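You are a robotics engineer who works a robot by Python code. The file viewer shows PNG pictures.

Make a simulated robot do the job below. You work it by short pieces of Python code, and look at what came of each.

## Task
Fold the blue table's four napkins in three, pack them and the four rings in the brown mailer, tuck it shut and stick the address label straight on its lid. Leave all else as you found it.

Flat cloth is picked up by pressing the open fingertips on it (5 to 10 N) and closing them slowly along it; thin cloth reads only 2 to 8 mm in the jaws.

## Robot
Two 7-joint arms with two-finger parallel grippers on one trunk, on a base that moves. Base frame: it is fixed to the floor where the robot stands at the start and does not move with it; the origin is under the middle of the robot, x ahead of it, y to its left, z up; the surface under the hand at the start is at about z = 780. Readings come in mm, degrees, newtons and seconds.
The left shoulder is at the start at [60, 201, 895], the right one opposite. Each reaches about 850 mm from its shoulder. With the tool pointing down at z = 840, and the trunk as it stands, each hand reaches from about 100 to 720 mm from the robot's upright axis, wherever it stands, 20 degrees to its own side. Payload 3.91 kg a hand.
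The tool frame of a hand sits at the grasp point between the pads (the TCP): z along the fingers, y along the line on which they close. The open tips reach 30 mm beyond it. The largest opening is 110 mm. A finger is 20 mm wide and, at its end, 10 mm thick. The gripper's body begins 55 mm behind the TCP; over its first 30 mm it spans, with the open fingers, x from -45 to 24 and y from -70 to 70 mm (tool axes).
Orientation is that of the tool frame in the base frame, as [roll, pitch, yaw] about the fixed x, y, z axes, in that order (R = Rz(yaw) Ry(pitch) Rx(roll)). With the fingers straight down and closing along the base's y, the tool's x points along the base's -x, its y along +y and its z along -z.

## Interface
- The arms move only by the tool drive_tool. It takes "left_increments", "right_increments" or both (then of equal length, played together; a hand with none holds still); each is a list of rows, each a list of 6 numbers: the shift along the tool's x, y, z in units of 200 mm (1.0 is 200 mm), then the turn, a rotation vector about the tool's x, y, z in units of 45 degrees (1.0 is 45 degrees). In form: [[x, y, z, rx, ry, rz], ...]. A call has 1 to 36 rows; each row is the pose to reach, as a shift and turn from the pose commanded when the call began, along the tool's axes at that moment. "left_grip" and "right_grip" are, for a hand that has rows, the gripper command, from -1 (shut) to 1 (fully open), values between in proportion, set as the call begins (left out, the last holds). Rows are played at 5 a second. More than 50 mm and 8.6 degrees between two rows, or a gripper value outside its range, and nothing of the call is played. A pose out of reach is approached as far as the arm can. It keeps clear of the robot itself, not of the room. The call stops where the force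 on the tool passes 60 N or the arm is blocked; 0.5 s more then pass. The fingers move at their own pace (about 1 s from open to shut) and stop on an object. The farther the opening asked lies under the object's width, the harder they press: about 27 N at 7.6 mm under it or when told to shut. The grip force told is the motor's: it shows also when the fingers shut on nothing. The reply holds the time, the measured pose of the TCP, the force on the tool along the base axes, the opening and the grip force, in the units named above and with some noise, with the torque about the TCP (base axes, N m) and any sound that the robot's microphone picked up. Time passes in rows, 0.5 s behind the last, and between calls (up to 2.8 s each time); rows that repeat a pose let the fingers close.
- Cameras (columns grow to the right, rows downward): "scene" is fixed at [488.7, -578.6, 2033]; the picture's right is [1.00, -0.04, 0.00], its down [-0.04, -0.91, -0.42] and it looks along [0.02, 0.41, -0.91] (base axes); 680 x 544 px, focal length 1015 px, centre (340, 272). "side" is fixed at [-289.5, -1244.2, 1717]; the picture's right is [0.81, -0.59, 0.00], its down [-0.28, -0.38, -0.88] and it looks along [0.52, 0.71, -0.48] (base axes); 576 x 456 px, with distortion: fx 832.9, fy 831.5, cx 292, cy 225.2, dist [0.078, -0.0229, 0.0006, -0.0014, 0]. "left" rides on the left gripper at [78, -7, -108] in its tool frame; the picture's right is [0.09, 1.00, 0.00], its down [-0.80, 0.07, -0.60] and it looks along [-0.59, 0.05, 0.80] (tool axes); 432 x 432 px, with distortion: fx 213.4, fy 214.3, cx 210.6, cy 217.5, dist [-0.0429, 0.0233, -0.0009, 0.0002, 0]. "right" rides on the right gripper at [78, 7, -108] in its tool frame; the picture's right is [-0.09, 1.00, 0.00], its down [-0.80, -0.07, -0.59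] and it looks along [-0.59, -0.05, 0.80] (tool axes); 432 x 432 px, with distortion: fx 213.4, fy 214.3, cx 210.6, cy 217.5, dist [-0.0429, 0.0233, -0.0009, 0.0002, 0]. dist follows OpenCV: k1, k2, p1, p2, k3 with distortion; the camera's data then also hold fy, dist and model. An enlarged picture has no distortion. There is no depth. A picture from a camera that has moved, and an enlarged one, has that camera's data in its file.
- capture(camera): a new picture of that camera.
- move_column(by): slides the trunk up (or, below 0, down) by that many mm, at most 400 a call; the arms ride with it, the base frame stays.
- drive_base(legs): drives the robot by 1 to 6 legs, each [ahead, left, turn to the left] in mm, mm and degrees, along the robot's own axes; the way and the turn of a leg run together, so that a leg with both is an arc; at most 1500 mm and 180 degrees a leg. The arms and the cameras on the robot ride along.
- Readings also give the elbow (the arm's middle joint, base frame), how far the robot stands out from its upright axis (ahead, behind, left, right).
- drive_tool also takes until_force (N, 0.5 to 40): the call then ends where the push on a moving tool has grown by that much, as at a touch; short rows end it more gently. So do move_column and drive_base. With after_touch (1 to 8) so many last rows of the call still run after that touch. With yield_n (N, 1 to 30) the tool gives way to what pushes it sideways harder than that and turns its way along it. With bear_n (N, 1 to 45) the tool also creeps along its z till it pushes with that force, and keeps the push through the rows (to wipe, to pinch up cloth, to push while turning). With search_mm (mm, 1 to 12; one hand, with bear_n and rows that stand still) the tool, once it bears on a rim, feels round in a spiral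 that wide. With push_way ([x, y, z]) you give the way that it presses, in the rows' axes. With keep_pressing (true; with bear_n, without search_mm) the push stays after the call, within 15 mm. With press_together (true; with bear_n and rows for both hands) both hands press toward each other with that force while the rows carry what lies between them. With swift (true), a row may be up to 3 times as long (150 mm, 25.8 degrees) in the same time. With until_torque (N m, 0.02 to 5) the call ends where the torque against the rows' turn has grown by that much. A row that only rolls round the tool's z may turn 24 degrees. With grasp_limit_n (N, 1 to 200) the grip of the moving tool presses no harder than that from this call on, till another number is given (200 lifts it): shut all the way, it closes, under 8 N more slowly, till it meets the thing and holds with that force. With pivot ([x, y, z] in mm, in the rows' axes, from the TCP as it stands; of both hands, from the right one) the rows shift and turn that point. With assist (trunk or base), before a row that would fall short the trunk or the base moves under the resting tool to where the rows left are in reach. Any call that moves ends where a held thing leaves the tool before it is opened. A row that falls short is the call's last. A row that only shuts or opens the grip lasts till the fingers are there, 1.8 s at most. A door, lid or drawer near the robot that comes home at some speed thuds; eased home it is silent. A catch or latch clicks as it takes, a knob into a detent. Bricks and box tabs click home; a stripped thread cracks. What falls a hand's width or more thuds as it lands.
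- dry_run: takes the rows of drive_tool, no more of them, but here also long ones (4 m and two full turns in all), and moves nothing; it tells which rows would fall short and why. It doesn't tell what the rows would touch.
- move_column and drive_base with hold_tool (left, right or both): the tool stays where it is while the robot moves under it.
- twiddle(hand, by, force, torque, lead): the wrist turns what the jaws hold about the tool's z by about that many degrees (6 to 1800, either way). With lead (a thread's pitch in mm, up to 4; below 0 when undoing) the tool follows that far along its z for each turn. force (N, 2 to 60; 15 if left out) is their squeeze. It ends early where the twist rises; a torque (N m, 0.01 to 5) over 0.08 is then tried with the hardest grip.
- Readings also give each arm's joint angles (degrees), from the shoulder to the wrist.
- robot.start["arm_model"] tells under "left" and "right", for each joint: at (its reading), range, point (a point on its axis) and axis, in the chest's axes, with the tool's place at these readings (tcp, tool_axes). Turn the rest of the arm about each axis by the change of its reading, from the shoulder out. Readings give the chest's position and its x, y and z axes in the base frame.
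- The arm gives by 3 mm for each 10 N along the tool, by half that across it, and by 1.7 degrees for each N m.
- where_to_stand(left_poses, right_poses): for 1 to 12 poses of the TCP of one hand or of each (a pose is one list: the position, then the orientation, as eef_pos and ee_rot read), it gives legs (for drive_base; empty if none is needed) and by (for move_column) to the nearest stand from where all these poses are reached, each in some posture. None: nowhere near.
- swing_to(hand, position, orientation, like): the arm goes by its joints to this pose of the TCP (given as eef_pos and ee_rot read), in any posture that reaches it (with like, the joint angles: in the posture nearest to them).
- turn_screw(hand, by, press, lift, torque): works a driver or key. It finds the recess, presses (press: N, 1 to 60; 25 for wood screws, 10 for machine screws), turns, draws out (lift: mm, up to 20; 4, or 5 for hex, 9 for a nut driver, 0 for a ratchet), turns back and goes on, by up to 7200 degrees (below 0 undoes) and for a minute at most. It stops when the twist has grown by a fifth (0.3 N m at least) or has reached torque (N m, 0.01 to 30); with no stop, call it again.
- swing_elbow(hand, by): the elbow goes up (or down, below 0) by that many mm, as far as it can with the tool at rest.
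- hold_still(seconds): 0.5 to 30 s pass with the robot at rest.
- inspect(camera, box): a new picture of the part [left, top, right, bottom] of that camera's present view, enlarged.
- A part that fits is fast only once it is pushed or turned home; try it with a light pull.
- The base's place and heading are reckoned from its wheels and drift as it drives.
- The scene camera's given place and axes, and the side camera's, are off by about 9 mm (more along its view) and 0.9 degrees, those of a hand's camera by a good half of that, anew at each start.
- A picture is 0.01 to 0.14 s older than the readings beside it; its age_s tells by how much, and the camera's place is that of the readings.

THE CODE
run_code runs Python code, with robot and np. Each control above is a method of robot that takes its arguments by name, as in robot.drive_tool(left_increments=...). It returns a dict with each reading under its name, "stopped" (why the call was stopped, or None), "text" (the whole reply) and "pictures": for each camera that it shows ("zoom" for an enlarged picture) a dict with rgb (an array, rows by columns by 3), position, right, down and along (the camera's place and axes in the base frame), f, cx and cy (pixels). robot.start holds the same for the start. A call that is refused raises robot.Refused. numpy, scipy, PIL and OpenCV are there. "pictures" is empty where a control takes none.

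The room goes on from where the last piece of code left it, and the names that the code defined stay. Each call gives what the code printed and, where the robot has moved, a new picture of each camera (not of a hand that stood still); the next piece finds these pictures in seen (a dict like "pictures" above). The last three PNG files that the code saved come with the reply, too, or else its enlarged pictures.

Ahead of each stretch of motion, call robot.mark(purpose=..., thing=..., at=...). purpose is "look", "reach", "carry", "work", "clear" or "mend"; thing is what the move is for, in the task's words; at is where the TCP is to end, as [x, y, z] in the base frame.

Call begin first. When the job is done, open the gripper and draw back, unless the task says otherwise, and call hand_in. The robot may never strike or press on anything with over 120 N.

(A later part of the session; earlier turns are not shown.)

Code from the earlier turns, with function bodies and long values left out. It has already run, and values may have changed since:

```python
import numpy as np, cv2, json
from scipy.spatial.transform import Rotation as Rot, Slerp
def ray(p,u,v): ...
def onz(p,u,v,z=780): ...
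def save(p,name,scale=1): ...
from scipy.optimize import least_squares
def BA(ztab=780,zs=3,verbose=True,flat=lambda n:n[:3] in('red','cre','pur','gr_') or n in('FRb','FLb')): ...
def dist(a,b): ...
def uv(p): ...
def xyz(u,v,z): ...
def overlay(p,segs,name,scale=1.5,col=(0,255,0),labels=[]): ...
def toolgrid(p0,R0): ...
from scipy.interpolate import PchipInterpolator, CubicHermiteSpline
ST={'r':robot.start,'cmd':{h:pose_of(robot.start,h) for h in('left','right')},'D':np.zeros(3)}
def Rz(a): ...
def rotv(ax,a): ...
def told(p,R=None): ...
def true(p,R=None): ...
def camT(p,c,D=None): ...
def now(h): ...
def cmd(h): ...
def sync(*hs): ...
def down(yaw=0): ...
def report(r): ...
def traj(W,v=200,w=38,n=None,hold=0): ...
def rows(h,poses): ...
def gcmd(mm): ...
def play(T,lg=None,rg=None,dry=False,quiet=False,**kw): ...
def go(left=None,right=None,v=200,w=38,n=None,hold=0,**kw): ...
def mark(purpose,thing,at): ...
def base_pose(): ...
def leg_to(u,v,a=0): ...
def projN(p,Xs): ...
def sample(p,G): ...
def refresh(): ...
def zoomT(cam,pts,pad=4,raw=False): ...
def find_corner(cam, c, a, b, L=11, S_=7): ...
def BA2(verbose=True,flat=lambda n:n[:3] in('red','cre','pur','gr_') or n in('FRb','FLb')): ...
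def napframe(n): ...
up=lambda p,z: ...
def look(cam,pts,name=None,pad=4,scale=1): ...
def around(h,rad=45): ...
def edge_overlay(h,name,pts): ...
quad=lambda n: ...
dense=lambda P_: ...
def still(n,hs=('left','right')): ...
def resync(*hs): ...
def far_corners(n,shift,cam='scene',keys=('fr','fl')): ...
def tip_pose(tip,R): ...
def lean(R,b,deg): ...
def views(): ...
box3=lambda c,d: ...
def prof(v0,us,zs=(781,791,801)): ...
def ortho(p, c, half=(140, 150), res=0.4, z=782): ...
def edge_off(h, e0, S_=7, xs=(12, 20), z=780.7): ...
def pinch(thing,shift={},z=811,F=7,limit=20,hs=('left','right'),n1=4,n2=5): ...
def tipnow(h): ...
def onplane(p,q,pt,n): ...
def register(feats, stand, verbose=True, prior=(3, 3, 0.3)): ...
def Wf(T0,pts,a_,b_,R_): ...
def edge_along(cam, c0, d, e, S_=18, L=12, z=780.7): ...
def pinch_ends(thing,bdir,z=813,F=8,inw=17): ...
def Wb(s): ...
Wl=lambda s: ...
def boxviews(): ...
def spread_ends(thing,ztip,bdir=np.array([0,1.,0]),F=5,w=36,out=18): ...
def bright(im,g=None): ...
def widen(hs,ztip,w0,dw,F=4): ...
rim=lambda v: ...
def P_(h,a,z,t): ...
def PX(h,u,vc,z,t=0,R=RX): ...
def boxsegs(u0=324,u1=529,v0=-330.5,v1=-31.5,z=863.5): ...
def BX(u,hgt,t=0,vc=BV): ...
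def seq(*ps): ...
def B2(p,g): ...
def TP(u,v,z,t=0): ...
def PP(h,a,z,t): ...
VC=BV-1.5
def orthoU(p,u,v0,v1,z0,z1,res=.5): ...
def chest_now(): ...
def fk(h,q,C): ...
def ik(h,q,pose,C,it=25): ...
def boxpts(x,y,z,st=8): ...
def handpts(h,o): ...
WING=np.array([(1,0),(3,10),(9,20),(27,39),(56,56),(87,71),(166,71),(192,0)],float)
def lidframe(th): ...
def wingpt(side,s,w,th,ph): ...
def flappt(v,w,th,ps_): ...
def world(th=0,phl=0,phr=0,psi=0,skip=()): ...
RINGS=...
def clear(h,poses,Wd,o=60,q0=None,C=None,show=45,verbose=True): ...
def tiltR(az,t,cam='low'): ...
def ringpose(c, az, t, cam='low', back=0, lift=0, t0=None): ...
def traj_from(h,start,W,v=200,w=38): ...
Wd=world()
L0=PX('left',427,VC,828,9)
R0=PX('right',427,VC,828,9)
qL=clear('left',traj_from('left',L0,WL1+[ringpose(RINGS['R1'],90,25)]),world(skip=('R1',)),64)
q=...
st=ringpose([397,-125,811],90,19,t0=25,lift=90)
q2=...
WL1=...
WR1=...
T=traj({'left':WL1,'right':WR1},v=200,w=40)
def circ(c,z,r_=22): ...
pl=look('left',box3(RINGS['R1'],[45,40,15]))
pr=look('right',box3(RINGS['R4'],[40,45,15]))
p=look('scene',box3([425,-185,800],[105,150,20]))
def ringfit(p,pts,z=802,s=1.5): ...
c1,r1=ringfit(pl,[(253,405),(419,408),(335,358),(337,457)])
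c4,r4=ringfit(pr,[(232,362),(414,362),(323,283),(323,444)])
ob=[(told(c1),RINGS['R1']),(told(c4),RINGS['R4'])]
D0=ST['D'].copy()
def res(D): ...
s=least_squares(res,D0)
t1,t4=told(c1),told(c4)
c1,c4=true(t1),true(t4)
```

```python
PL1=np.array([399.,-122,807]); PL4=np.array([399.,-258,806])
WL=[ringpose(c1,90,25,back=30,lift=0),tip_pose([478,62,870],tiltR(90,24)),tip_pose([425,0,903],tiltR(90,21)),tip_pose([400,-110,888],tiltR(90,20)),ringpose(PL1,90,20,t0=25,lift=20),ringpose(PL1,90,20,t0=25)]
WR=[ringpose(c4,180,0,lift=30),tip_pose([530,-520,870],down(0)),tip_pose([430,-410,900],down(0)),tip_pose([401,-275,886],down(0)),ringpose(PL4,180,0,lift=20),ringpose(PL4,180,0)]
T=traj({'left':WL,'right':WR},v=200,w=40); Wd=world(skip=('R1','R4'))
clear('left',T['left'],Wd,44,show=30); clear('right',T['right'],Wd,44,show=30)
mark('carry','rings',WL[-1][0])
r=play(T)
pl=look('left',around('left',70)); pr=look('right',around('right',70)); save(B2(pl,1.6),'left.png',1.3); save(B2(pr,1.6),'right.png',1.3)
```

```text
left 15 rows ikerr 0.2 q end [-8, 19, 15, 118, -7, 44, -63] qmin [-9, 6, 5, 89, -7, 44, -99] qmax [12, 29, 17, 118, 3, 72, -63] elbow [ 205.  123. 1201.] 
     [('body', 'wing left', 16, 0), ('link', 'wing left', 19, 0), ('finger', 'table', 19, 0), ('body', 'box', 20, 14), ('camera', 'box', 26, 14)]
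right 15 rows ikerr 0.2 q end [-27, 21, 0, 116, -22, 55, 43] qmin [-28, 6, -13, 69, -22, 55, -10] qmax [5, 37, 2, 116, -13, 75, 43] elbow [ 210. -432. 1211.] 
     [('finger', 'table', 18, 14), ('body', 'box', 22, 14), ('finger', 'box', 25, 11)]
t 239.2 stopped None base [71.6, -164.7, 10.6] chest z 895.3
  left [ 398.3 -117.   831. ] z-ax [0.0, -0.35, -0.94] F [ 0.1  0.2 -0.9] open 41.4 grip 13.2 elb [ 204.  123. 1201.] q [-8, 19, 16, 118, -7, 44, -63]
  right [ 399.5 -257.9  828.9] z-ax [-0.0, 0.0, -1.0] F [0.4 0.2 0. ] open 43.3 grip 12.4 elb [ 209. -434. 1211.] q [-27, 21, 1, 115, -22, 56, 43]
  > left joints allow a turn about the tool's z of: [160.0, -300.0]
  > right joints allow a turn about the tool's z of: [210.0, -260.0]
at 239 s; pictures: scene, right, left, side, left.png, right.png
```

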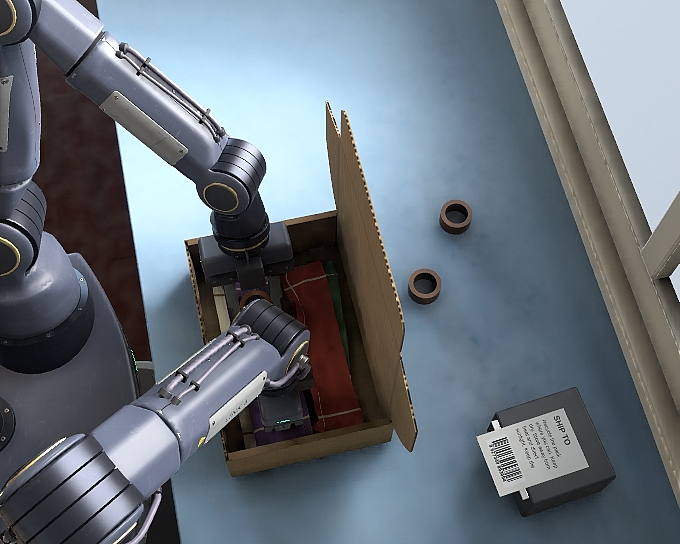

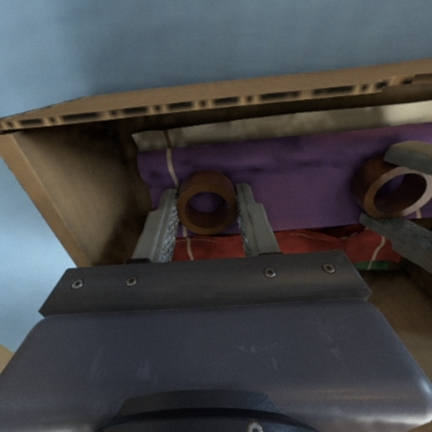

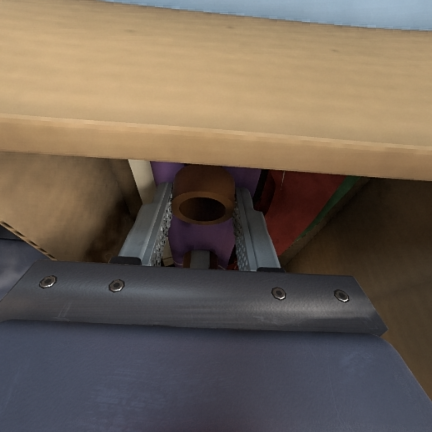

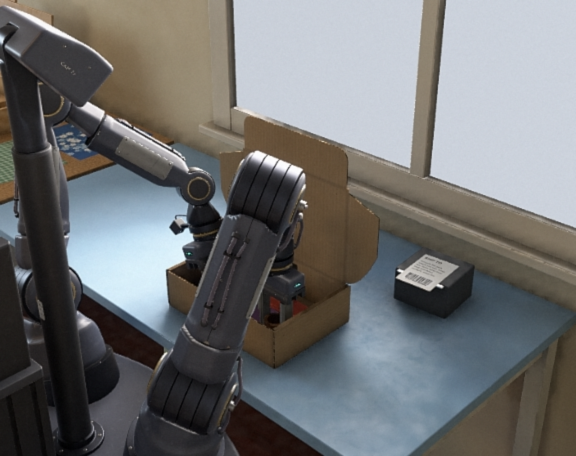

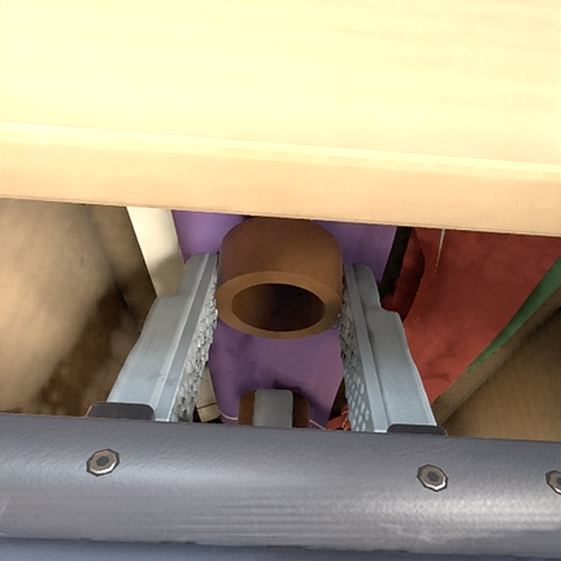

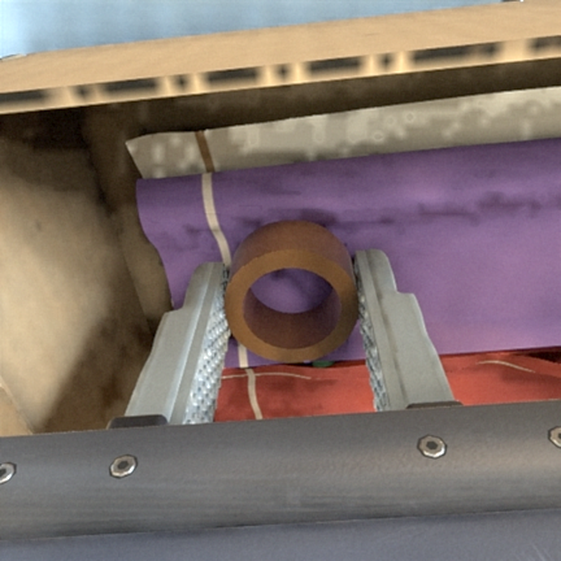

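```python
def path(W,v=200,w=40,start={},ends=(.15,.2),dmax=48.5,amax=8.4):
    # W: hand -> list of (p,R); orientations by a rotation spline, so that long turns stay smooth
    from scipy.spatial.transform import RotationSpline,Slerp
    hs=list(W); P={};Qt={}
    for h in hs:
        L=[start.get(h) or cmd(h)]+list(W[h]); P[h]=np.array([x[0] for x in L]); q=Rot.from_matrix(np.array([x[1] for x in L])).as_quat()
        for i in range(1,len(q)):
            if q[i]@q[i-1]<0: q[i]*=-1
        Qt[h]=q
    ang=lambda q:np.degrees(2*np.arccos(np.clip(np.abs((q[1:]*q[:-1]).sum(1)),0,1)))
    dt=np.max([np.maximum(np.linalg.norm(np.diff(P[h],axis=0),axis=1)/v,ang(Qt[h])/w) for h in hs],axis=0); dt=np.maximum(dt,.05); dt[0]+=ends[0]; dt[-1]+=ends[1]
    t=np.r_[0,np.cumsum(dt)]; F={}
    for h in hs:
        Y=np.c_[P[h],Qt[h]]; d=PchipInterpolator(t,Y).derivative()(t)
        if len(t)>2: d[1:-1,3:]=np.gradient(Qt[h],t,axis=0)[1:-1]*np.minimum(1,2*np.minimum(ang(Qt[h])[1:]/dt[1:],ang(Qt[h])[:-1]/dt[:-1])/np.maximum(1e-6,(ang(Qt[h])[1:]/dt[1:]+ang(Qt[h])[:-1]/dt[:-1])/2))[:,None]
        d[0]=.4*(Y[1]-Y[0])/dt[0]; d[-1]=.2*(Y[-1]-Y[-2])/dt[-1]; F[h]=CubicHermiteSpline(t,Y,d)
    # slow down only where a row would be too long
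    tt=np.linspace(0,t[-1],400); cost=np.diff(tt)/.2
    for h in hs:
        y=F[h](tt); q=y[:,3:]/np.linalg.norm(y[:,3:],axis=1)[:,None]
        cost=np.maximum(cost,np.maximum(np.linalg.norm(np.diff(y[:,:3],axis=0),axis=1)/(dmax-1),ang(q)/(amax-.1)))
    c=np.r_[0,np.cumsum(cost)]; N=int(np.ceil(c[-1])); ts=np.interp(np.linspace(0,c[-1],N+1),c,tt)[1:]
    return {h:[(y[:3],Rot.from_quat(y[3:]).as_matrix()) for y in F[h](ts)] for h in hs}
def TY(tip,yaw,az=90,t=0): 
    d=Rz(az)@np.array([1.,0,0]); return tip_pose(tip,rotv(np.cross([0,0,1.],d),t)@down(yaw))
def flapgrip(psi,th=0,g=55,cam='low',vt=-291,wt=42,back=0):
    R=rotv(np.array([0,1.,0]),-(psi+th))@tiltR(-90,g,cam); return tip_pose(flappt(vt,wt,th,psi)-back*R[:,2],R)
SL=ringpose(PL1,90,20,t0=25,back=30); SR=ringpose(PL4,180,0,lift=30)
WL=[TY([402,-85,892],-70,90,14),TY([430,20,905],-15,90,10),TY([500,100,895],45,90,20),TY([610,85,862],85,90,36),ringpose(RINGS['R2'],95,42,'up',back=36)]
for cam in('low','up'):
  for g in(45,55):
    sg=1 if cam=='low' else -1
    WR=[TY([400,-270,892],sg*12,-90,2),TY([420,-340,985],sg*45,-90,15),TY([470,-390,1090],sg*75,-90,35),TY([515,-370,1160],sg*90,-90,g-4),flapgrip(0,0,g,cam,back=55)]
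    T=path({'left':WL,'right':WR},start={'left':SL,'right':SR}); print(cam,g)
    q=clear('right',T['right'],world(skip=('R1','R4')),54,show=30)
    ps_=[0]*4+list(range(0,131,10)); PS=[flapgrip(0,0,g,cam,back=b) for b in(45,30,15,0)]+[flapgrip(a,0,g,cam) for a in ps_[4:]]
    WW=[world(psi=a,skip=('flap','R1','R4')) for a in(0,)][0]
    clear('right',PS,WW,6,q,show=30)
qL2=clear('left',T['left']+[ringpose(RINGS['R2'],95,42,'up')],world(skip=('R1','R4','R2')),60,show=40)
```

```text
low 45
right 29 rows ikerr 3.7 q end [18, 28, 46, 43, 3, 106, -65] qmin [-27, 3, -5, 35, -20, 63, -76] qmax [19, 29, 46, 112, 22, 115, 39] elbow [ 255. -522. 1159.] 
     [('finger', 'box', 21, 1)]
right 18 rows ikerr 19.0 q end [-106, -81, -78, 131, -36, -8, -172] qmin [-106, -81, -78, 46, -36, -9, -172] qmax [46, 27, 52, 133, 67, 104, -66] elbow [ 198. -695.  838.] 
     [('elbow', 'table', -7, 17), ('forearm', 'table', 14, 17), ('finger', 'lid', 18, 17), ('finger', 'wing right', 27, 17), ('body', 'wing right', 29, 17)]
low 55
right 29 rows ikerr 0.1 q end [3, 22, 0, 51, 36, 105, -82] qmin [-27, 3, -4, 41, -20, 63, -82] qmax [4, 23, 5, 112, 36, 114, 39] elbow [ 229. -488. 1188.] 
     [('finger', 'box', 21, 1)]
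right 18 rows ikerr 32.7 q end [-106, -77, -72, 125, -31, 8, -172] qmin [-106, -77, -72, 53, -31, 8, -172] qmax [2, 21, 2, 125, 60, 103, -82] elbow [ 198. -698.  856.] 
     [('elbow', 'table', 10, 16), ('finger', 'lid', 18, 17), ('body', 'wing right', 19, 17), ('finger', 'wing right', 26, 17)]
up 45
right 29 rows ikerr 3.1 q end [18, 28, 46, 43, 3, 106, 115] qmin [-28, 3, -16, 35, -20, 63, 43] qmax [18, 28, 46, 112, 25, 115, 115] elbow [ 255. -522. 1159.] 
     [('finger', 'box', 21, 1)]
right 18 rows ikerr 0.2 q end [36, 19, 24, 129, 110, 82, -105] qmin [19, -15, 24, 46, 3, 49, -105] qmax [46, 27, 52, 133, 112, 104, 114] elbow [ 196. -545. 1173.] 
     [('finger', 'lid', 18, 17), ('finger', 'wing right', 27, 17), ('body', 'wing right', 29, 17)]
up 55
right 29 rows ikerr 0.1 q end [-1, 22, -6, 51, 39, 106, 97] qmin [-28, 3, -16, 41, -20, 63, 43] qmax [1, 23, 2, 112, 39, 115, 100] elbow [ 230. -480. 1191.] 
     [('finger', 'box', 21, 1)]
right 18 rows ikerr 0.1 q end [1, 17, -18, 122, 102, 91, -93] qmin [-5, -7, -18, 53, 36, 53, -93] qmax [1, 21, -4, 125, 102, 104, 97] elbow [ 205. -488. 1198.] 
     [('finger', 'lid', 18, 17), ('body', 'wing right', 19, 17), ('finger', 'wing right', 26, 17)]
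left 30 rows ikerr 0.1 q end [1, 59, -9, 47, 30, 76, 80] qmin [-12, 7, -11, 44, -11, 54, -60] qmax [8, 59, 15, 114, 30, 88, 81] elbow [ 385.   96. 1057.] 
     [('finger', 'table', 4, 29), ('camera', 'wing left', 27, 20), ('finger', 'box', 27, 4), ('forearm', 'wing left', 32, 29), ('body', 'wing left', 37, 14)]
at 239 s; pictures: none, as the robot has not moved
```

```python
Wd=world(skip=('R1','R4','R2','R3'))
PL2=np.array([399.,-190,806])
def chain(WL,az2,t2):
    q=clear('left',path({'left':WL+[ringpose(RINGS['R2'],az2,t2,'up')]},start={'left':SL})['left'],Wd,60,show=34)
    W2=[ringpose(RINGS['R2'],az2,t2,'up',back=30,lift=8),tip_pose([590,95,865],tiltR(95,t2,'up')),tip_pose([440,50,900],tiltR(95,t2,'up')),tip_pose([399,-100,892],tiltR(90,t2,'up')),ringpose(PL2,90,t2,'up',back=40),ringpose(PL2,90,t2,'up')]
    q=clear('left',path({'left':W2},start={'left':ringpose(RINGS['R2'],az2,t2,'up')})['left'],Wd,50,q,show=34)
    W3=[ringpose(PL2,90,t2,'up',back=40,lift=5),tip_pose([402,-75,892],tiltR(90,t2+4,'up')),tip_pose([450,60,890],tiltR(92,52,'up')),tip_pose([580,65,850],tiltR(90,61,'up')),tip_pose([625,-25,822],tiltR(88,62,'up')),ringpose(RINGS['R3'],88,62,'up',back=36),ringpose(RINGS['R3'],88,62,'up')]
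    q=clear('left',path({'left':W3},start={'left':ringpose(PL2,90,t2,'up')})['left'],Wd,60,q,show=34); return W2,W3
for name,WL in (('a',[TY([402,-85,892],-70,90,14),TY([430,20,905],-15,90,10),TY([500,100,895],45,90,20),TY([610,85,862],85,90,36)]),
                ('b',[TY([402,-85,892],-70,90,18),TY([430,25,915],-15,90,24),TY([500,100,895],45,90,32),TY([610,85,862],85,90,40)]),
                ('c',[TY([402,-85,892],-60,90,10),TY([420,10,900],10,90,0),TY([490,105,895],70,90,10),TY([610,85,862],92,90,36)])):
    print(name); chain(WL+[ringpose(RINGS['R2'],95,42,'up',back=36)],95,42)
```

```text
a
left 29 rows ikerr 0.2 q end [1, 59, -9, 47, 31, 76, 80] qmin [-12, 7, -12, 44, -11, 54, -60] qmax [8, 59, 15, 114, 31, 88, 81] elbow [ 385.   96. 1057.] 
     [('finger', 'table', 4, 28), ('finger', 'box', 28, 4), ('camera', 'wing left', 32, 20), ('forearm', 'wing left', 32, 28)]
left 19 rows ikerr 0.2 q end [-13, 24, 6, 121, 35, 34, 78] qmin [-13, 5, -12, 44, 24, 34, 67] qmax [12, 58, 6, 121, 35, 85, 83] elbow [ 229.  107. 1196.] 
     [('body', 'box', 16, 18), ('finger', 'table', 19, 18), ('finger', 'box', 27, 12)]
left 19 rows ikerr 0.1 q end [1, 56, -3, 68, 48, 71, 62] qmin [-13, 7, -12, 60, 29, 38, 56] qmax [17, 56, 5, 120, 48, 92, 82] elbow [ 375.  100. 1073.] 
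     [('finger', 'table', 4, 18), ('forearm', 'wing left', 8, 18), ('body', 'table', 13, 18), ('body', 'box', 17, 0), ('finger', 'box', 24, 0)]
b
left 29 rows ikerr 0.1 q end [0, 59, -12, 47, 33, 76, 79] qmin [-9, 5, -13, 44, -5, 53, -61] qmax [9, 59, 16, 114, 33, 90, 80] elbow [ 386.   90. 1058.] 
     [('finger', 'table', 4, 28), ('finger', 'box', 27, 3), ('forearm', 'wing left', 28, 28)]
left 19 rows ikerr 0.2 q end [-16, 24, 2, 121, 37, 35, 76] qmin [-16, 5, -16, 44, 24, 35, 65] qmax [10, 58, 2, 121, 37, 86, 82] elbow [ 226.  100. 1198.] 
     [('body', 'box', 16, 18), ('finger', 'table', 19, 18), ('finger', 'box', 27, 12)]
left 19 rows ikerr 0.1 q end [-1, 56, -7, 68, 51, 72, 61] qmin [-16, 7, -16, 60, 30, 38, 55] qmax [15, 56, 1, 120, 51, 93, 81] elbow [ 375.   92. 1075.] 
     [('finger', 'table', 4, 18), ('forearm', 'wing left', 5, 18), ('body', 'table', 13, 18), ('body', 'box', 17, 0), ('finger', 'box', 24, 0)]
c
left 32 rows ikerr 0.2 q end [2, 59, -6, 47, 28, 75, 81] qmin [-18, 8, -12, 44, -20, 52, -60] qmax [9, 59, 15, 115, 28, 88, 82] elbow [ 384.  101. 1056.] 
     [('finger', 'table', 4, 31), ('camera', 'wing left', 10, 22), ('finger', 'box', 26, 5)]
left 19 rows ikerr 0.2 q end [-10, 24, 9, 121, 33, 33, 80] qmin [-10, 5, -9, 44, 24, 33, 67] qmax [13, 58, 9, 121, 33, 85, 84] elbow [ 230.  112. 1194.] 
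     [('body', 'box', 16, 18), ('finger', 'table', 19, 18), ('finger', 'box', 27, 12)]
left 19 rows ikerr 0.1 q end [3, 56, 0, 68, 45, 70, 63] qmin [-10, 7, -8, 60, 29, 37, 57] qmax [19, 56, 8, 120, 45, 91, 83] elbow [ 374.  108. 1070.] 
     [('finger', 'table', 4, 18), ('forearm', 'wing left', 11, 18), ('body', 'table', 13, 18), ('body', 'box', 17, 0), ('finger', 'box', 24, 0)]
at 239 s; pictures: none, as the robot has not moved
```

```python
mark('clear','rings',SL[0])
lo={'left':ringpose(PL1,90,20,t0=25,lift=-2.5),'right':ringpose(PL4,180,0,lift=-2.5)}
T={'left':[lo['left']]*2+[ringpose(PL1,90,20,t0=25,back=8),SL],'right':[lo['right']]*2+[ringpose(PL4,180,0,lift=8),SR]}
r=play(T,lg=54,rg=54,quiet=True)
WL=[TY([402,-85,892],-70,90,14),TY([430,22,905],-15,90,10),TY([500,102,895],45,90,20),TY([610,87,862],85,90,36),ringpose(RINGS['R2'],95,42,'up',back=40)]
WR=[TY([400,-270,892],-12,-90,2),TY([420,-335,975],-42,-90,16),TY([455,-385,1060],-72,-90,38),TY([500,-385,1125],-88,-90,53),flapgrip(0,0,55,'up',back=62)]
T=path({'left':WL,'right':WR}); Wd=world(skip=('R1','R4'))
clear('left',T['left'],Wd,62,show=30); clear('right',T['right'],Wd,40,show=30)
mark('reach','ring',WL[-1][0])
r=play(T,lg=62,rg=26)
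pl=look('left',box3(RINGS['R2'],[45,40,15])); overlay(pl,circ(RINGS['R2'],802),'left.png')
```

```text
left 28 rows ikerr 0.0 q end [3, 57, -9, 44, 30, 81, 81] qmin [-11, 7, -11, 44, -11, 54, -60] qmax [8, 57, 16, 114, 30, 88, 81] elbow [ 378.  107. 1064.] 
     [('finger', 'R2', 22, 27), ('finger', 'box', 28, 4)]
right 28 rows ikerr 0.1 q end [-6, 23, -16, 49, 44, 109, 96] qmin [-28, 3, -18, 49, -20, 64, 43] qmax [-2, 23, 2, 112, 44, 112, 96] elbow [ 233. -469. 1193.] 
     [('finger', 'box', 28, 1)]
t 247.3 stopped None base [71.6, -164.7, 10.6] chest z 895.3
  left [692.7  -0.5 842.7] z-ax [0.06, -0.67, -0.74] F [ 0.1  0.5 -0.5] open 62.4 grip 0.1 elb [ 377.  108. 1067.] q [3, 56, -8, 45, 29, 81, 81]
  right [ 527.1 -366.8 1156.9] z-ax [0.0, 0.82, -0.58] F [ 0.6 -0.   0.1] open 26.0 grip 0.1 elb [ 229. -472. 1194.] q [-5, 22, -15, 50, 43, 108, 96]
  > left joints allow a turn about the tool's z of: [270.0, -100.0]
  > right joints allow a turn about the tool's z of: [80.0, -270.0]
at 247 s; pictures: scene, right, left, side, left.png
```

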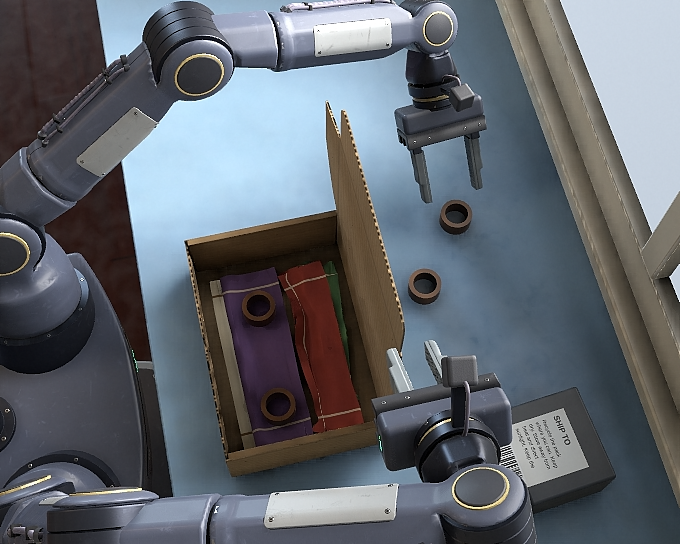

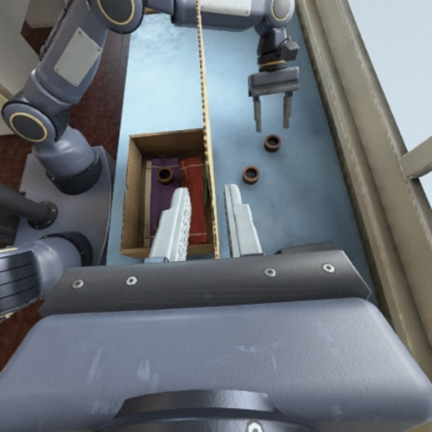

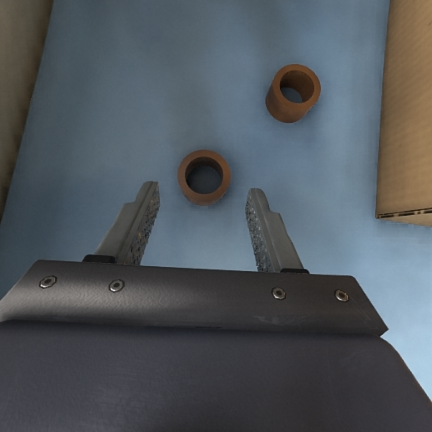

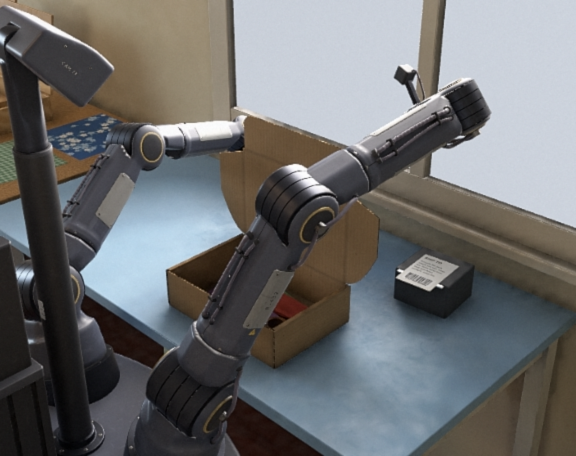

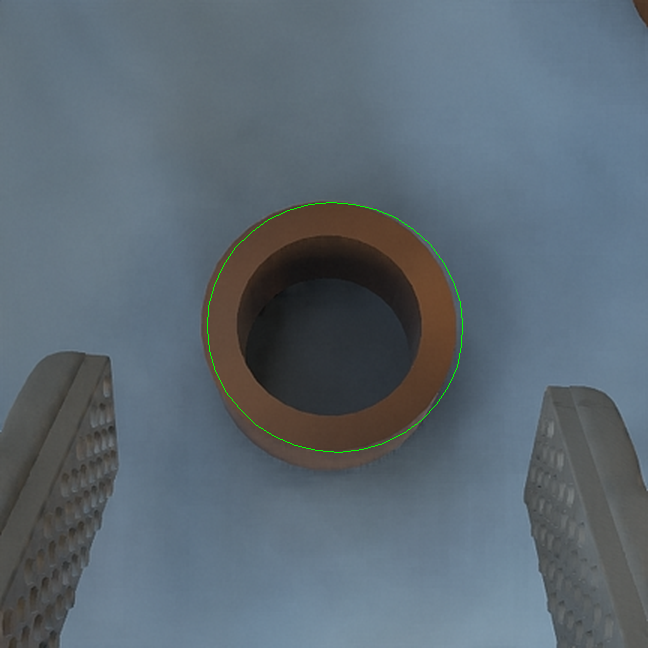

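```python
c2,_=ringfit(pl,[(237,326),(422,324),(329,236),(331,415)]); print(c2)
p3=look('left',box3(RINGS['R3'],[30,30,15])); overlay(p3,circ(RINGS['R3'],802),'r3.png')
RINGS['R1']=np.array([399,-122,803.]); RINGS['R4']=np.array([399,-258,803.]); RINGS['R2']=c2
mark('reach','ring',ringpose(c2,95,42,'up')[0])
r=play(path({'left':[ringpose(c2,95,42,'up',back=18),ringpose(c2,95,42,'up')]},v=110),quiet=True)
r=play(still(3,('left',)),lg=30,quiet=True); print(r['left_opening'],r['left_finger_force'])
assert 39<r['left_opening']<46
PL2=np.array([399.,-190,804])
W2=[ringpose(c2,95,42,'up',back=28,lift=8),tip_pose([590,95,865],tiltR(95,42,'up')),tip_pose([440,50,903],tiltR(95,42,'up')),tip_pose([399,-105,892],tiltR(90,42,'up')),ringpose(PL2,90,42,'up',back=25,lift=18),ringpose(PL2,90,42,'up')]
T=path({'left':W2},v=210); clear('left',T['left'],world(skip=('R2',)),44,show=30)
mark('carry','ring',W2[-1][0])
r=play(T)
pl=look('left',around('left',80)); save(B2(pl,1.6),'left.png',1.3)
```

```text
[696.9 -39.4 791. ]
43.0 12.5
left 18 rows ikerr 0.2 q end [-11, 24, 8, 121, 34, 33, 79] qmin [-12, 5, -11, 44, 24, 33, 67] qmax [12, 58, 8, 121, 34, 85, 85] elbow [ 231.  109. 1194.] 
     [('body', 'box', 16, 16), ('finger', 'table', 17, 17), ('body', 'R1', 22, 17), ('finger', 'R1', 27, 17)]
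t 254.5 stopped None base [71.6, -164.7, 10.6] chest z 895.6
  left [ 398.9 -177.8  825.2] z-ax [-0.0, -0.67, -0.74] F [ 0.1  0.3 -0.7] open 43.0 grip 12.5 elb [ 229.  108. 1196.] q [-12, 24, 6, 121, 35, 34, 77]
  right [ 526.9 -367.1 1157. ] z-ax [0.0, 0.82, -0.58] F [ 0.8 -0.1 -0.1] open 26.0 grip 0.0 elb [ 230. -471. 1194.] q [-5, 22, -15, 50, 43, 108, 96]
  > left joints allow a turn about the tool's z of: [340.0, -110.0]
at 254 s; pictures: scene, left, side, r3.png, left.png
```

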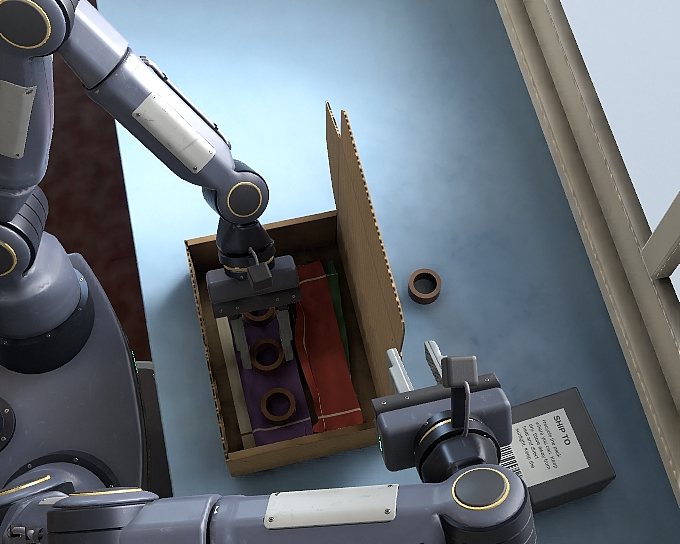

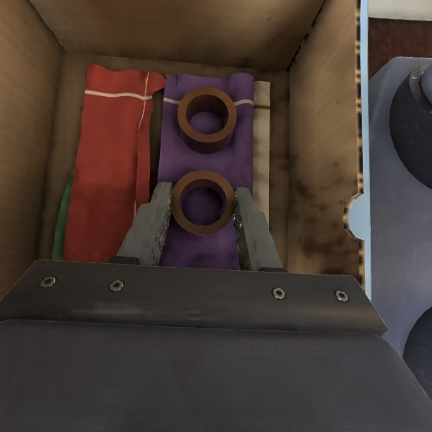

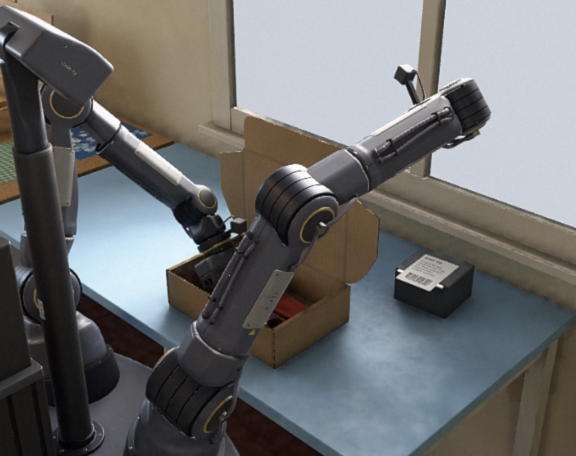

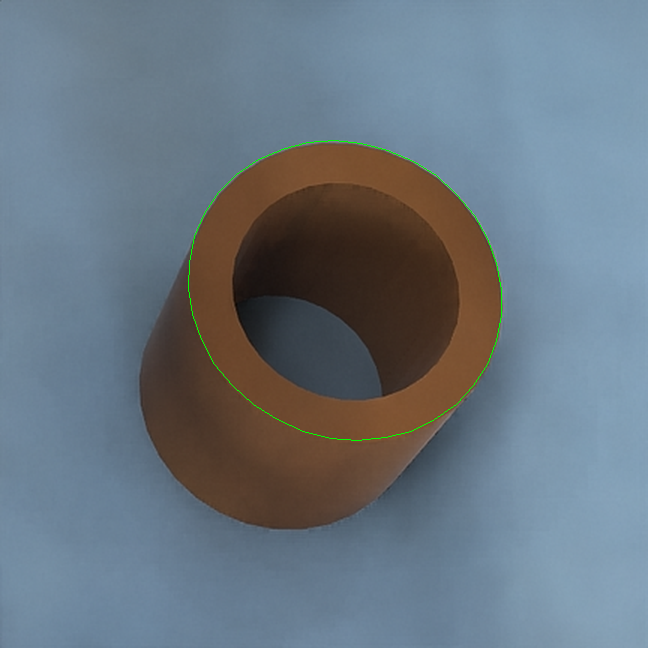

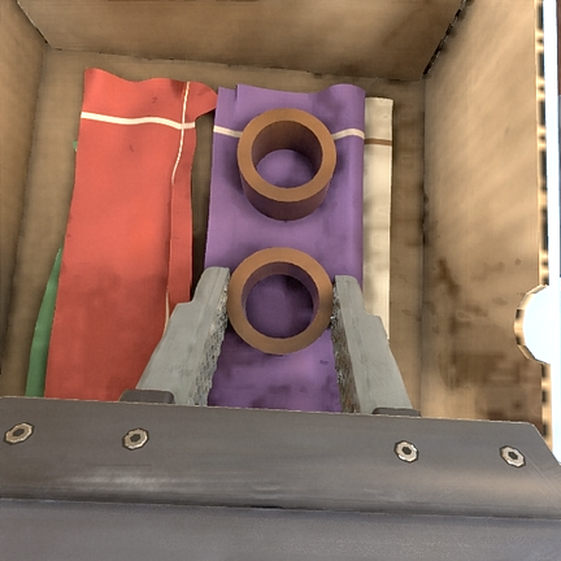

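```python
mark('clear','ring',ringpose(PL2,90,42,'up',back=25,lift=14)[0])
lo=ringpose(PL2,90,42,'up',lift=-1)
r=play({'left':[lo]*2+[ringpose(PL2,90,42,'up',back=6,lift=4),ringpose(PL2,90,42,'up',back=22,lift=16)]},lg=54,quiet=True)
RINGS['R2']=np.array([399,-190,803.])
W3=[tip_pose([402,-85,892],tiltR(90,46,'up')),tip_pose([448,62,892],tiltR(92,52,'up')),tip_pose([580,68,852],tiltR(90,61,'up')),tip_pose([625,-25,826],tiltR(88,62,'up')),ringpose(RINGS['R3'],88,62,'up',back=48)]
T=path({'left':W3},v=210); clear('left',T['left']+[ringpose(RINGS['R3'],88,62,'up')],world(skip=('R3',)),60,show=30)
mark('reach','ring',W3[-1][0])
r=play(T,lg=60)
pr=look('right',box3([527,60,990],[60,70,60]),'right.png',scale=1.5); ps=look('scene',box3([540,40,950],[110,90,80]),'scene.png',scale=1.3)
pl=look('left',box3(RINGS['R3'],[45,40,15])); overlay(pl,circ(RINGS['R3'],802),'left.png')
```

```text
left 18 rows ikerr 0.2 q end [1, 56, -3, 68, 48, 71, 62] qmin [-11, 7, -12, 60, 30, 44, 56] qmax [18, 56, 3, 119, 48, 93, 82] elbow [ 375.  100. 1073.] 
     [('finger', 'table', 4, 17), ('forearm', 'wing left', 8, 17), ('body', 'table', 13, 17), ('finger', 'box', 23, 4)]
t 260.1 stopped None base [71.6, -164.7, 10.6] chest z 895.6
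  left [629.1 -75.2 828.9] z-ax [-0.03, -0.88, -0.47] F [ 0.4  0.5 -0.5] open 60.1 grip 0.1 elb [ 363.  119. 1082.] q [4, 53, -3, 66, 46, 76, 63]
  right [ 527.1 -366.8 1157. ] z-ax [0.0, 0.82, -0.58] F [ 0.6 -0.  -0.2] open 26.0 grip 0.0 elb [ 229. -472. 1194.] q [-5, 22, -15, 50, 43, 108, 96]
  > left joints allow a turn about the tool's z of: [280.0, -110.0]
at 260 s; pictures: scene, left, side, right.png, scene.png, left.png
```

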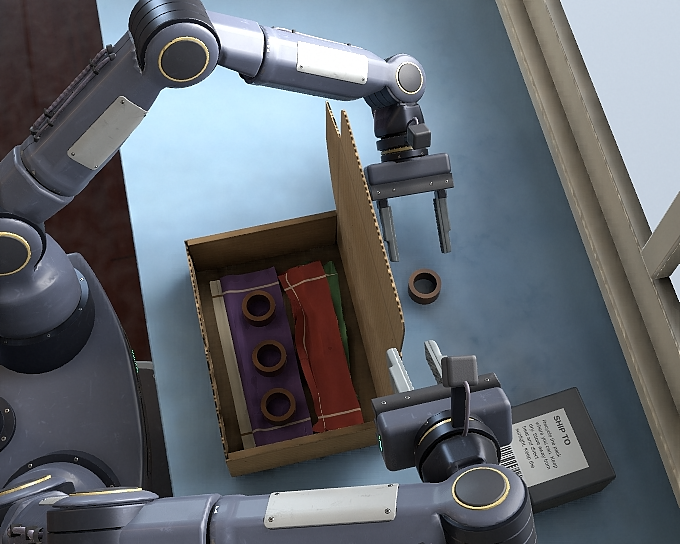

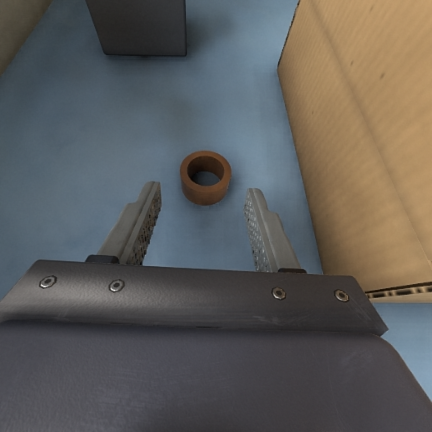

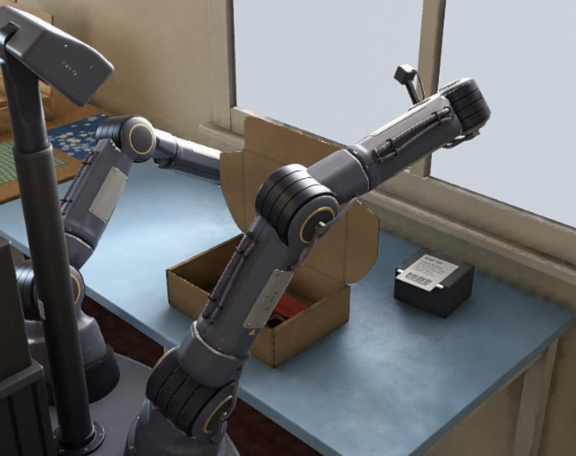

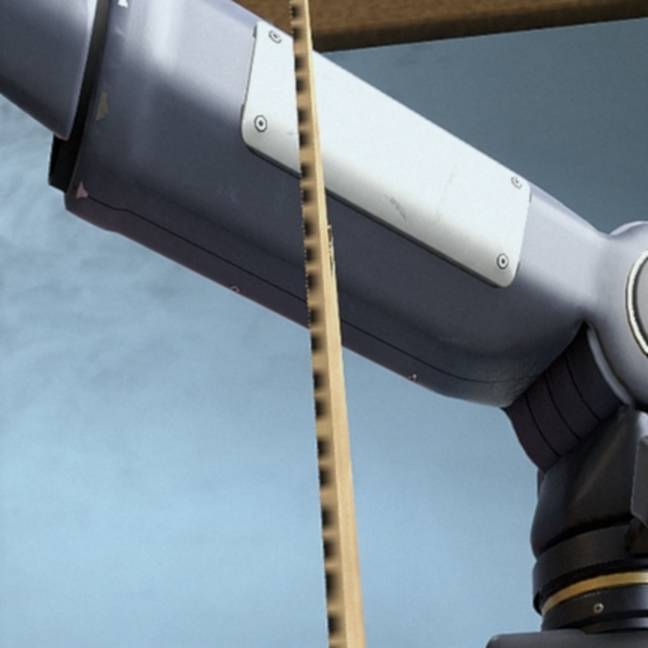

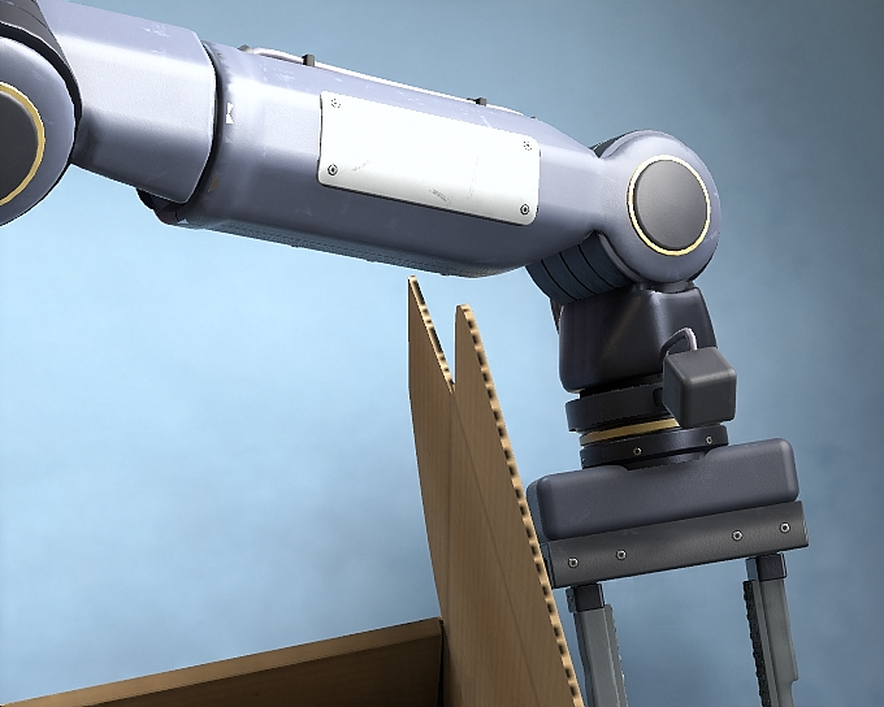

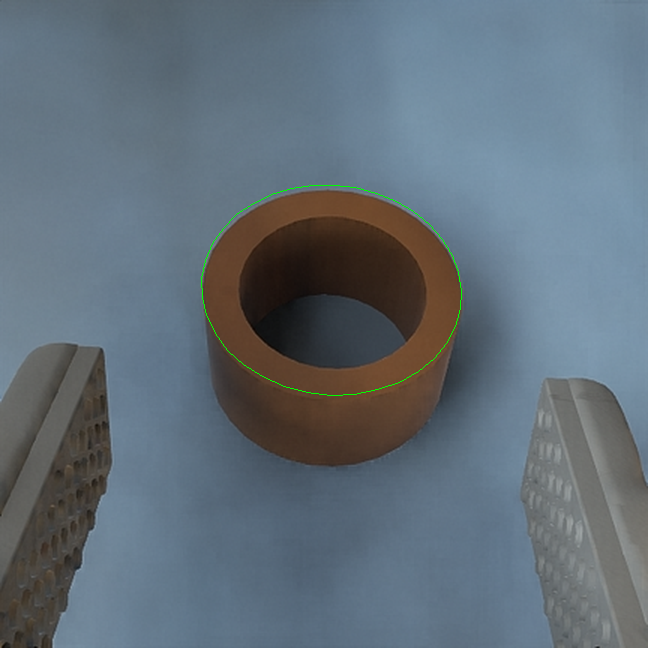

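```python
C=chest_now(); q=ST['r']['left_joint angles']; _,_,P,A=fk('left',q,C); ax=(P[5]-P[3])/np.linalg.norm(P[5]-P[3])
def sil(p,x,y):
    o,d=ray(p,x,y); n=np.cross(d,ax); n/=np.linalg.norm(n); return round(float((o-P[3])@n),1), n.round(2)
print(sil(ps,410/1.3,266/1.3),sil(ps,430/1.3,90/1.3),sil(pr,310/1.5,327/1.5),sil(pr,320/1.5,55/1.5))
print(P[3],P[5],A[5],A[3])
Wg=world()['wing left'].data
for nm,qq in(('now',q),('grip',ik('left',q,ringpose(RINGS['R3'],88,62,'up'),C)[0])):
    _,_,P_2,A2=fk('left',qq,C); a=(P_2[5]-P_2[3]); a/=np.linalg.norm(a); X=Wg-P_2[3]; X=X-np.outer(X@a,a); i=np.linalg.norm(X,axis=1).argmin(); e1=A2[5]; e2=np.cross(a,e1)
    print(nm,Wg[i],np.linalg.norm(X[i]).round(1),'along j6',(X[i]@e1).round(1),'across',(X[i]@e2).round(1),(Wg[i]-P_2[3])@a)
```

```text
(34.2, array([-0.4, -0.8, -0.6])) (-37.0, array([-0.4, -0.7, -0.6])) (35.4, array([-0.5, -0.5, -0.7])) (-32.8, array([-0.5, -0.4, -0.8]))
[ 364.3  119.4 1080.8] [634.4 106.2 925.2] [-0.4  0.4 -0.8] [-0.1  0.9 -0.3]
now [527.5  27.  984. ] 84.3 along j6 -34.4 across -77.0 193.46367764225548
grip [527.5  27.  968. ] 52.8 along j6 -19.5 across -49.0 192.77933126330558
at 260 s; pictures: none, as the robot has not moved
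```

```python
c3=RINGS['R3']+[0,.6,0]
mark('reach','ring',ringpose(c3,88,62,'up')[0])
r=play(path({'left':[ringpose(c3,88,62,'up',back=20,lift=.5),ringpose(c3,88,62,'up',lift=.5)]},v=100),quiet=True,until_force=None) if False else play(path({'left':[ringpose(c3,88,62,'up',back=20,lift=.5),ringpose(c3,88,62,'up',lift=.5)]},v=100),quiet=True)
print(r['left_contact_force'])
r=play(still(3,('left',)),lg=30,quiet=True); print(r['left_opening'],r['left_finger_force'])
assert 39<r['left_opening']<46
PL3=np.array([468.,-228,808])
W4=[ringpose(c3,88,62,'up',back=40,lift=4),tip_pose([622,-15,832],tiltR(88,62,'up')),tip_pose([575,72,858],tiltR(92,60,'up')),tip_pose([445,60,905],tiltR(100,54,'up')),tip_pose([440,-110,897],tiltR(108,49,'up')),ringpose(PL3,108,47,'up',back=25,lift=22,t0=62),ringpose(PL3,108,47,'up',t0=62)]
T=path({'left':W4},v=210); clear('left',T['left'],world(skip=('R3',)),44,show=30)
go_=True
def minclear(h,poses,Wd,o):
    import io,contextlib; f=io.StringIO()
    with contextlib.redirect_stdout(f): clear(h,poses,Wd,o,show=30)
    return eval(f.getvalue().split('\n')[1])
cl=minclear('left',T['left'],world(skip=('R3',)),44); assert min(c[2] for c in cl)>=8, cl
mark('carry','ring',W4[-1][0])
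r=play(T)
pl=look('left',around('left',80)); save(B2(pl,1.6),'left.png',1.3)
```

```text
[0.3, 0.6, -0.6]
42.6 13.1
left 20 rows ikerr 0.1 q end [-10, 31, 13, 116, 45, 17, 83] qmin [-14, 5, -12, 61, 36, 17, 57] qmax [18, 54, 13, 120, 46, 92, 92] elbow [ 267.  100. 1178.] 
     [('finger', 'table', 16, 0), ('body', 'lid', 18, 19), ('finger', 'R2', 19, 19), ('body', 'box', 21, 19), ('finger', 'R4', 21, 19), ('forearm', 'wing left', 21, 0), ('finger', 'box', 23, 19), ('body', 'table', 25, 0), ('body', 'R1', 27, 19), ('body', 'R2', 29, 19)]
t 268.5 stopped None base [71.6, -164.7, 10.6] chest z 894.8
  left [ 464.3 -216.7  827.5] z-ax [0.23, -0.69, -0.68] F [ 0.3  0.4 -0.5] open 42.6 grip 12.9 elb [ 264.   98. 1180.] q [-11, 30, 13, 116, 46, 17, 83]
  right [ 527.  -367.3 1157. ] z-ax [0.0, 0.82, -0.58] F [ 0.6 -0.  -0.3] open 26.0 grip 0.0 elb [ 230. -471. 1193.] q [-5, 22, -15, 50, 43, 108, 96]
  > left joints allow a turn about the tool's z of: [360.0, -110.0]
at 269 s; pictures: scene, left, side, left.png
```

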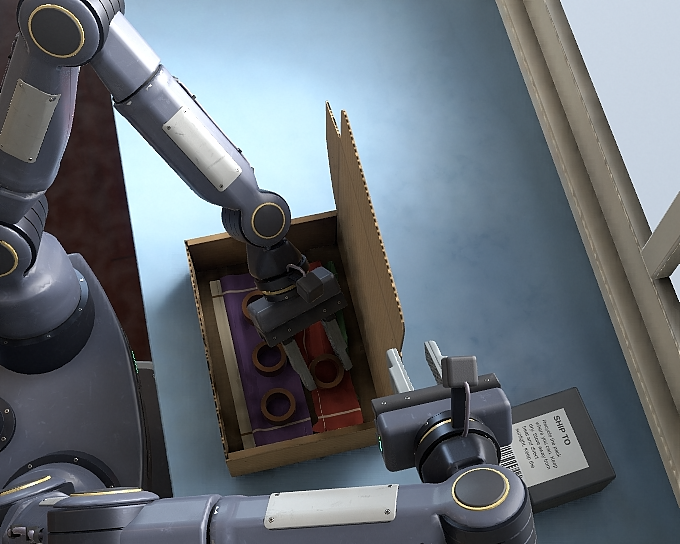

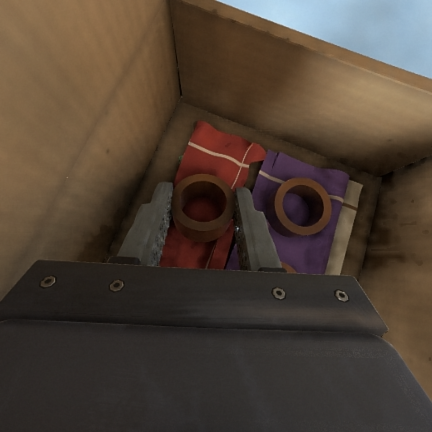

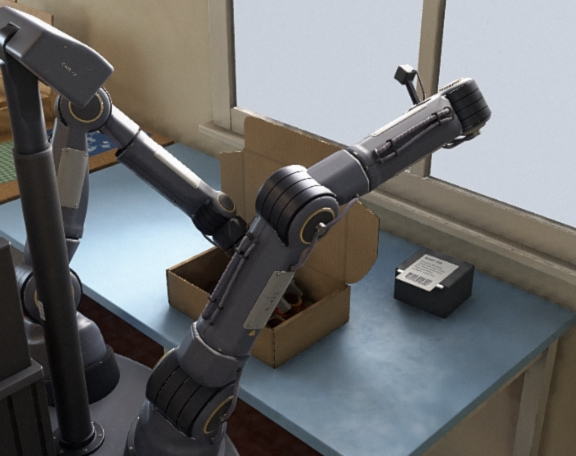

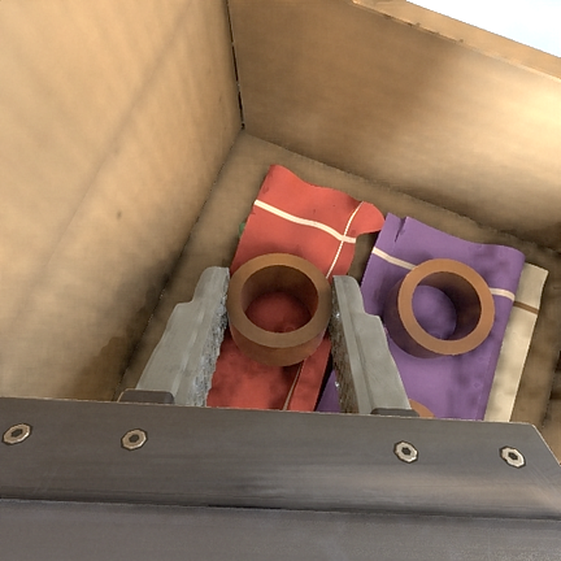

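```python
mark('clear','ring',[450,90,1000])
lo=ringpose(PL3,108,47,'up',t0=62,lift=-3.5)
r=play({'left':[lo]*3+[ringpose(PL3,108,47,'up',t0=62,back=6,lift=4),ringpose(PL3,108,47,'up',t0=62,back=18,lift=18)]},lg=53,quiet=True)
RINGS['R3']=np.array([468,-228,801.])
WL=[TY([440,-140,890],100,105,42),TY([425,-40,945],62,98,34),TY([430,60,975],15,92,34)]
T=path({'left':WL},v=210); cl=minclear('left',T['left'],world(),53); print(cl); assert not cl or min(c[2] for c in cl)>=8
r=play(T,lg=26)
p=look('scene',box3([425,-185,800],[105,150,20])); save(B2(p,1.6),'scene.png',1.5)
pr=look('right',box3([527,-290,1100],[30,45,45])); 
segs=[(flappt(-315,0,0,0),flappt(-315,72,0,0)),(flappt(-315,72,0,0),flappt(-200,72,0,0)),(flappt(-319,0,0,0),flappt(-200,0,0,0))]
overlay(pr,segs,'right.png')
pl=look('left',box3([527,-20,1000],[5,60,90])); 
def wingsegs(sd,th=0,ph=0): P=[wingpt(sd,s,w,th,ph) for s,w in WING]; return list(zip(P,P[1:]+P[:1]))
overlay(pl,wingsegs('left'),'left.png')
```

```text
[('body', 'lid', 27, 0), ('finger', 'box', 29, 0), ('finger', 'R2', 29, 0)]
t 274.1 stopped None base [71.6, -164.7, 10.6] chest z 894.8
  left [429.6  76.4 999.7] z-ax [0.02, -0.56, -0.83] F [ 0.3  0.5 -0.6] open 27.4 grip 0.0 elb [ 119.  142. 1212.] q [1, 4, -10, 90, 14, 88, 3]
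  right [ 527.  -366.6 1157.1] z-ax [0.0, 0.82, -0.58] F [ 0.7 -0.1 -0.2] open 26.0 grip 0.0 elb [ 230. -471. 1193.] q [-5, 22, -15, 49, 43, 108, 96]
  > left joints allow a turn about the tool's z of: [170.0, -170.0]
at 274 s; pictures: scene, left, side, scene.png, right.png, left.png
```

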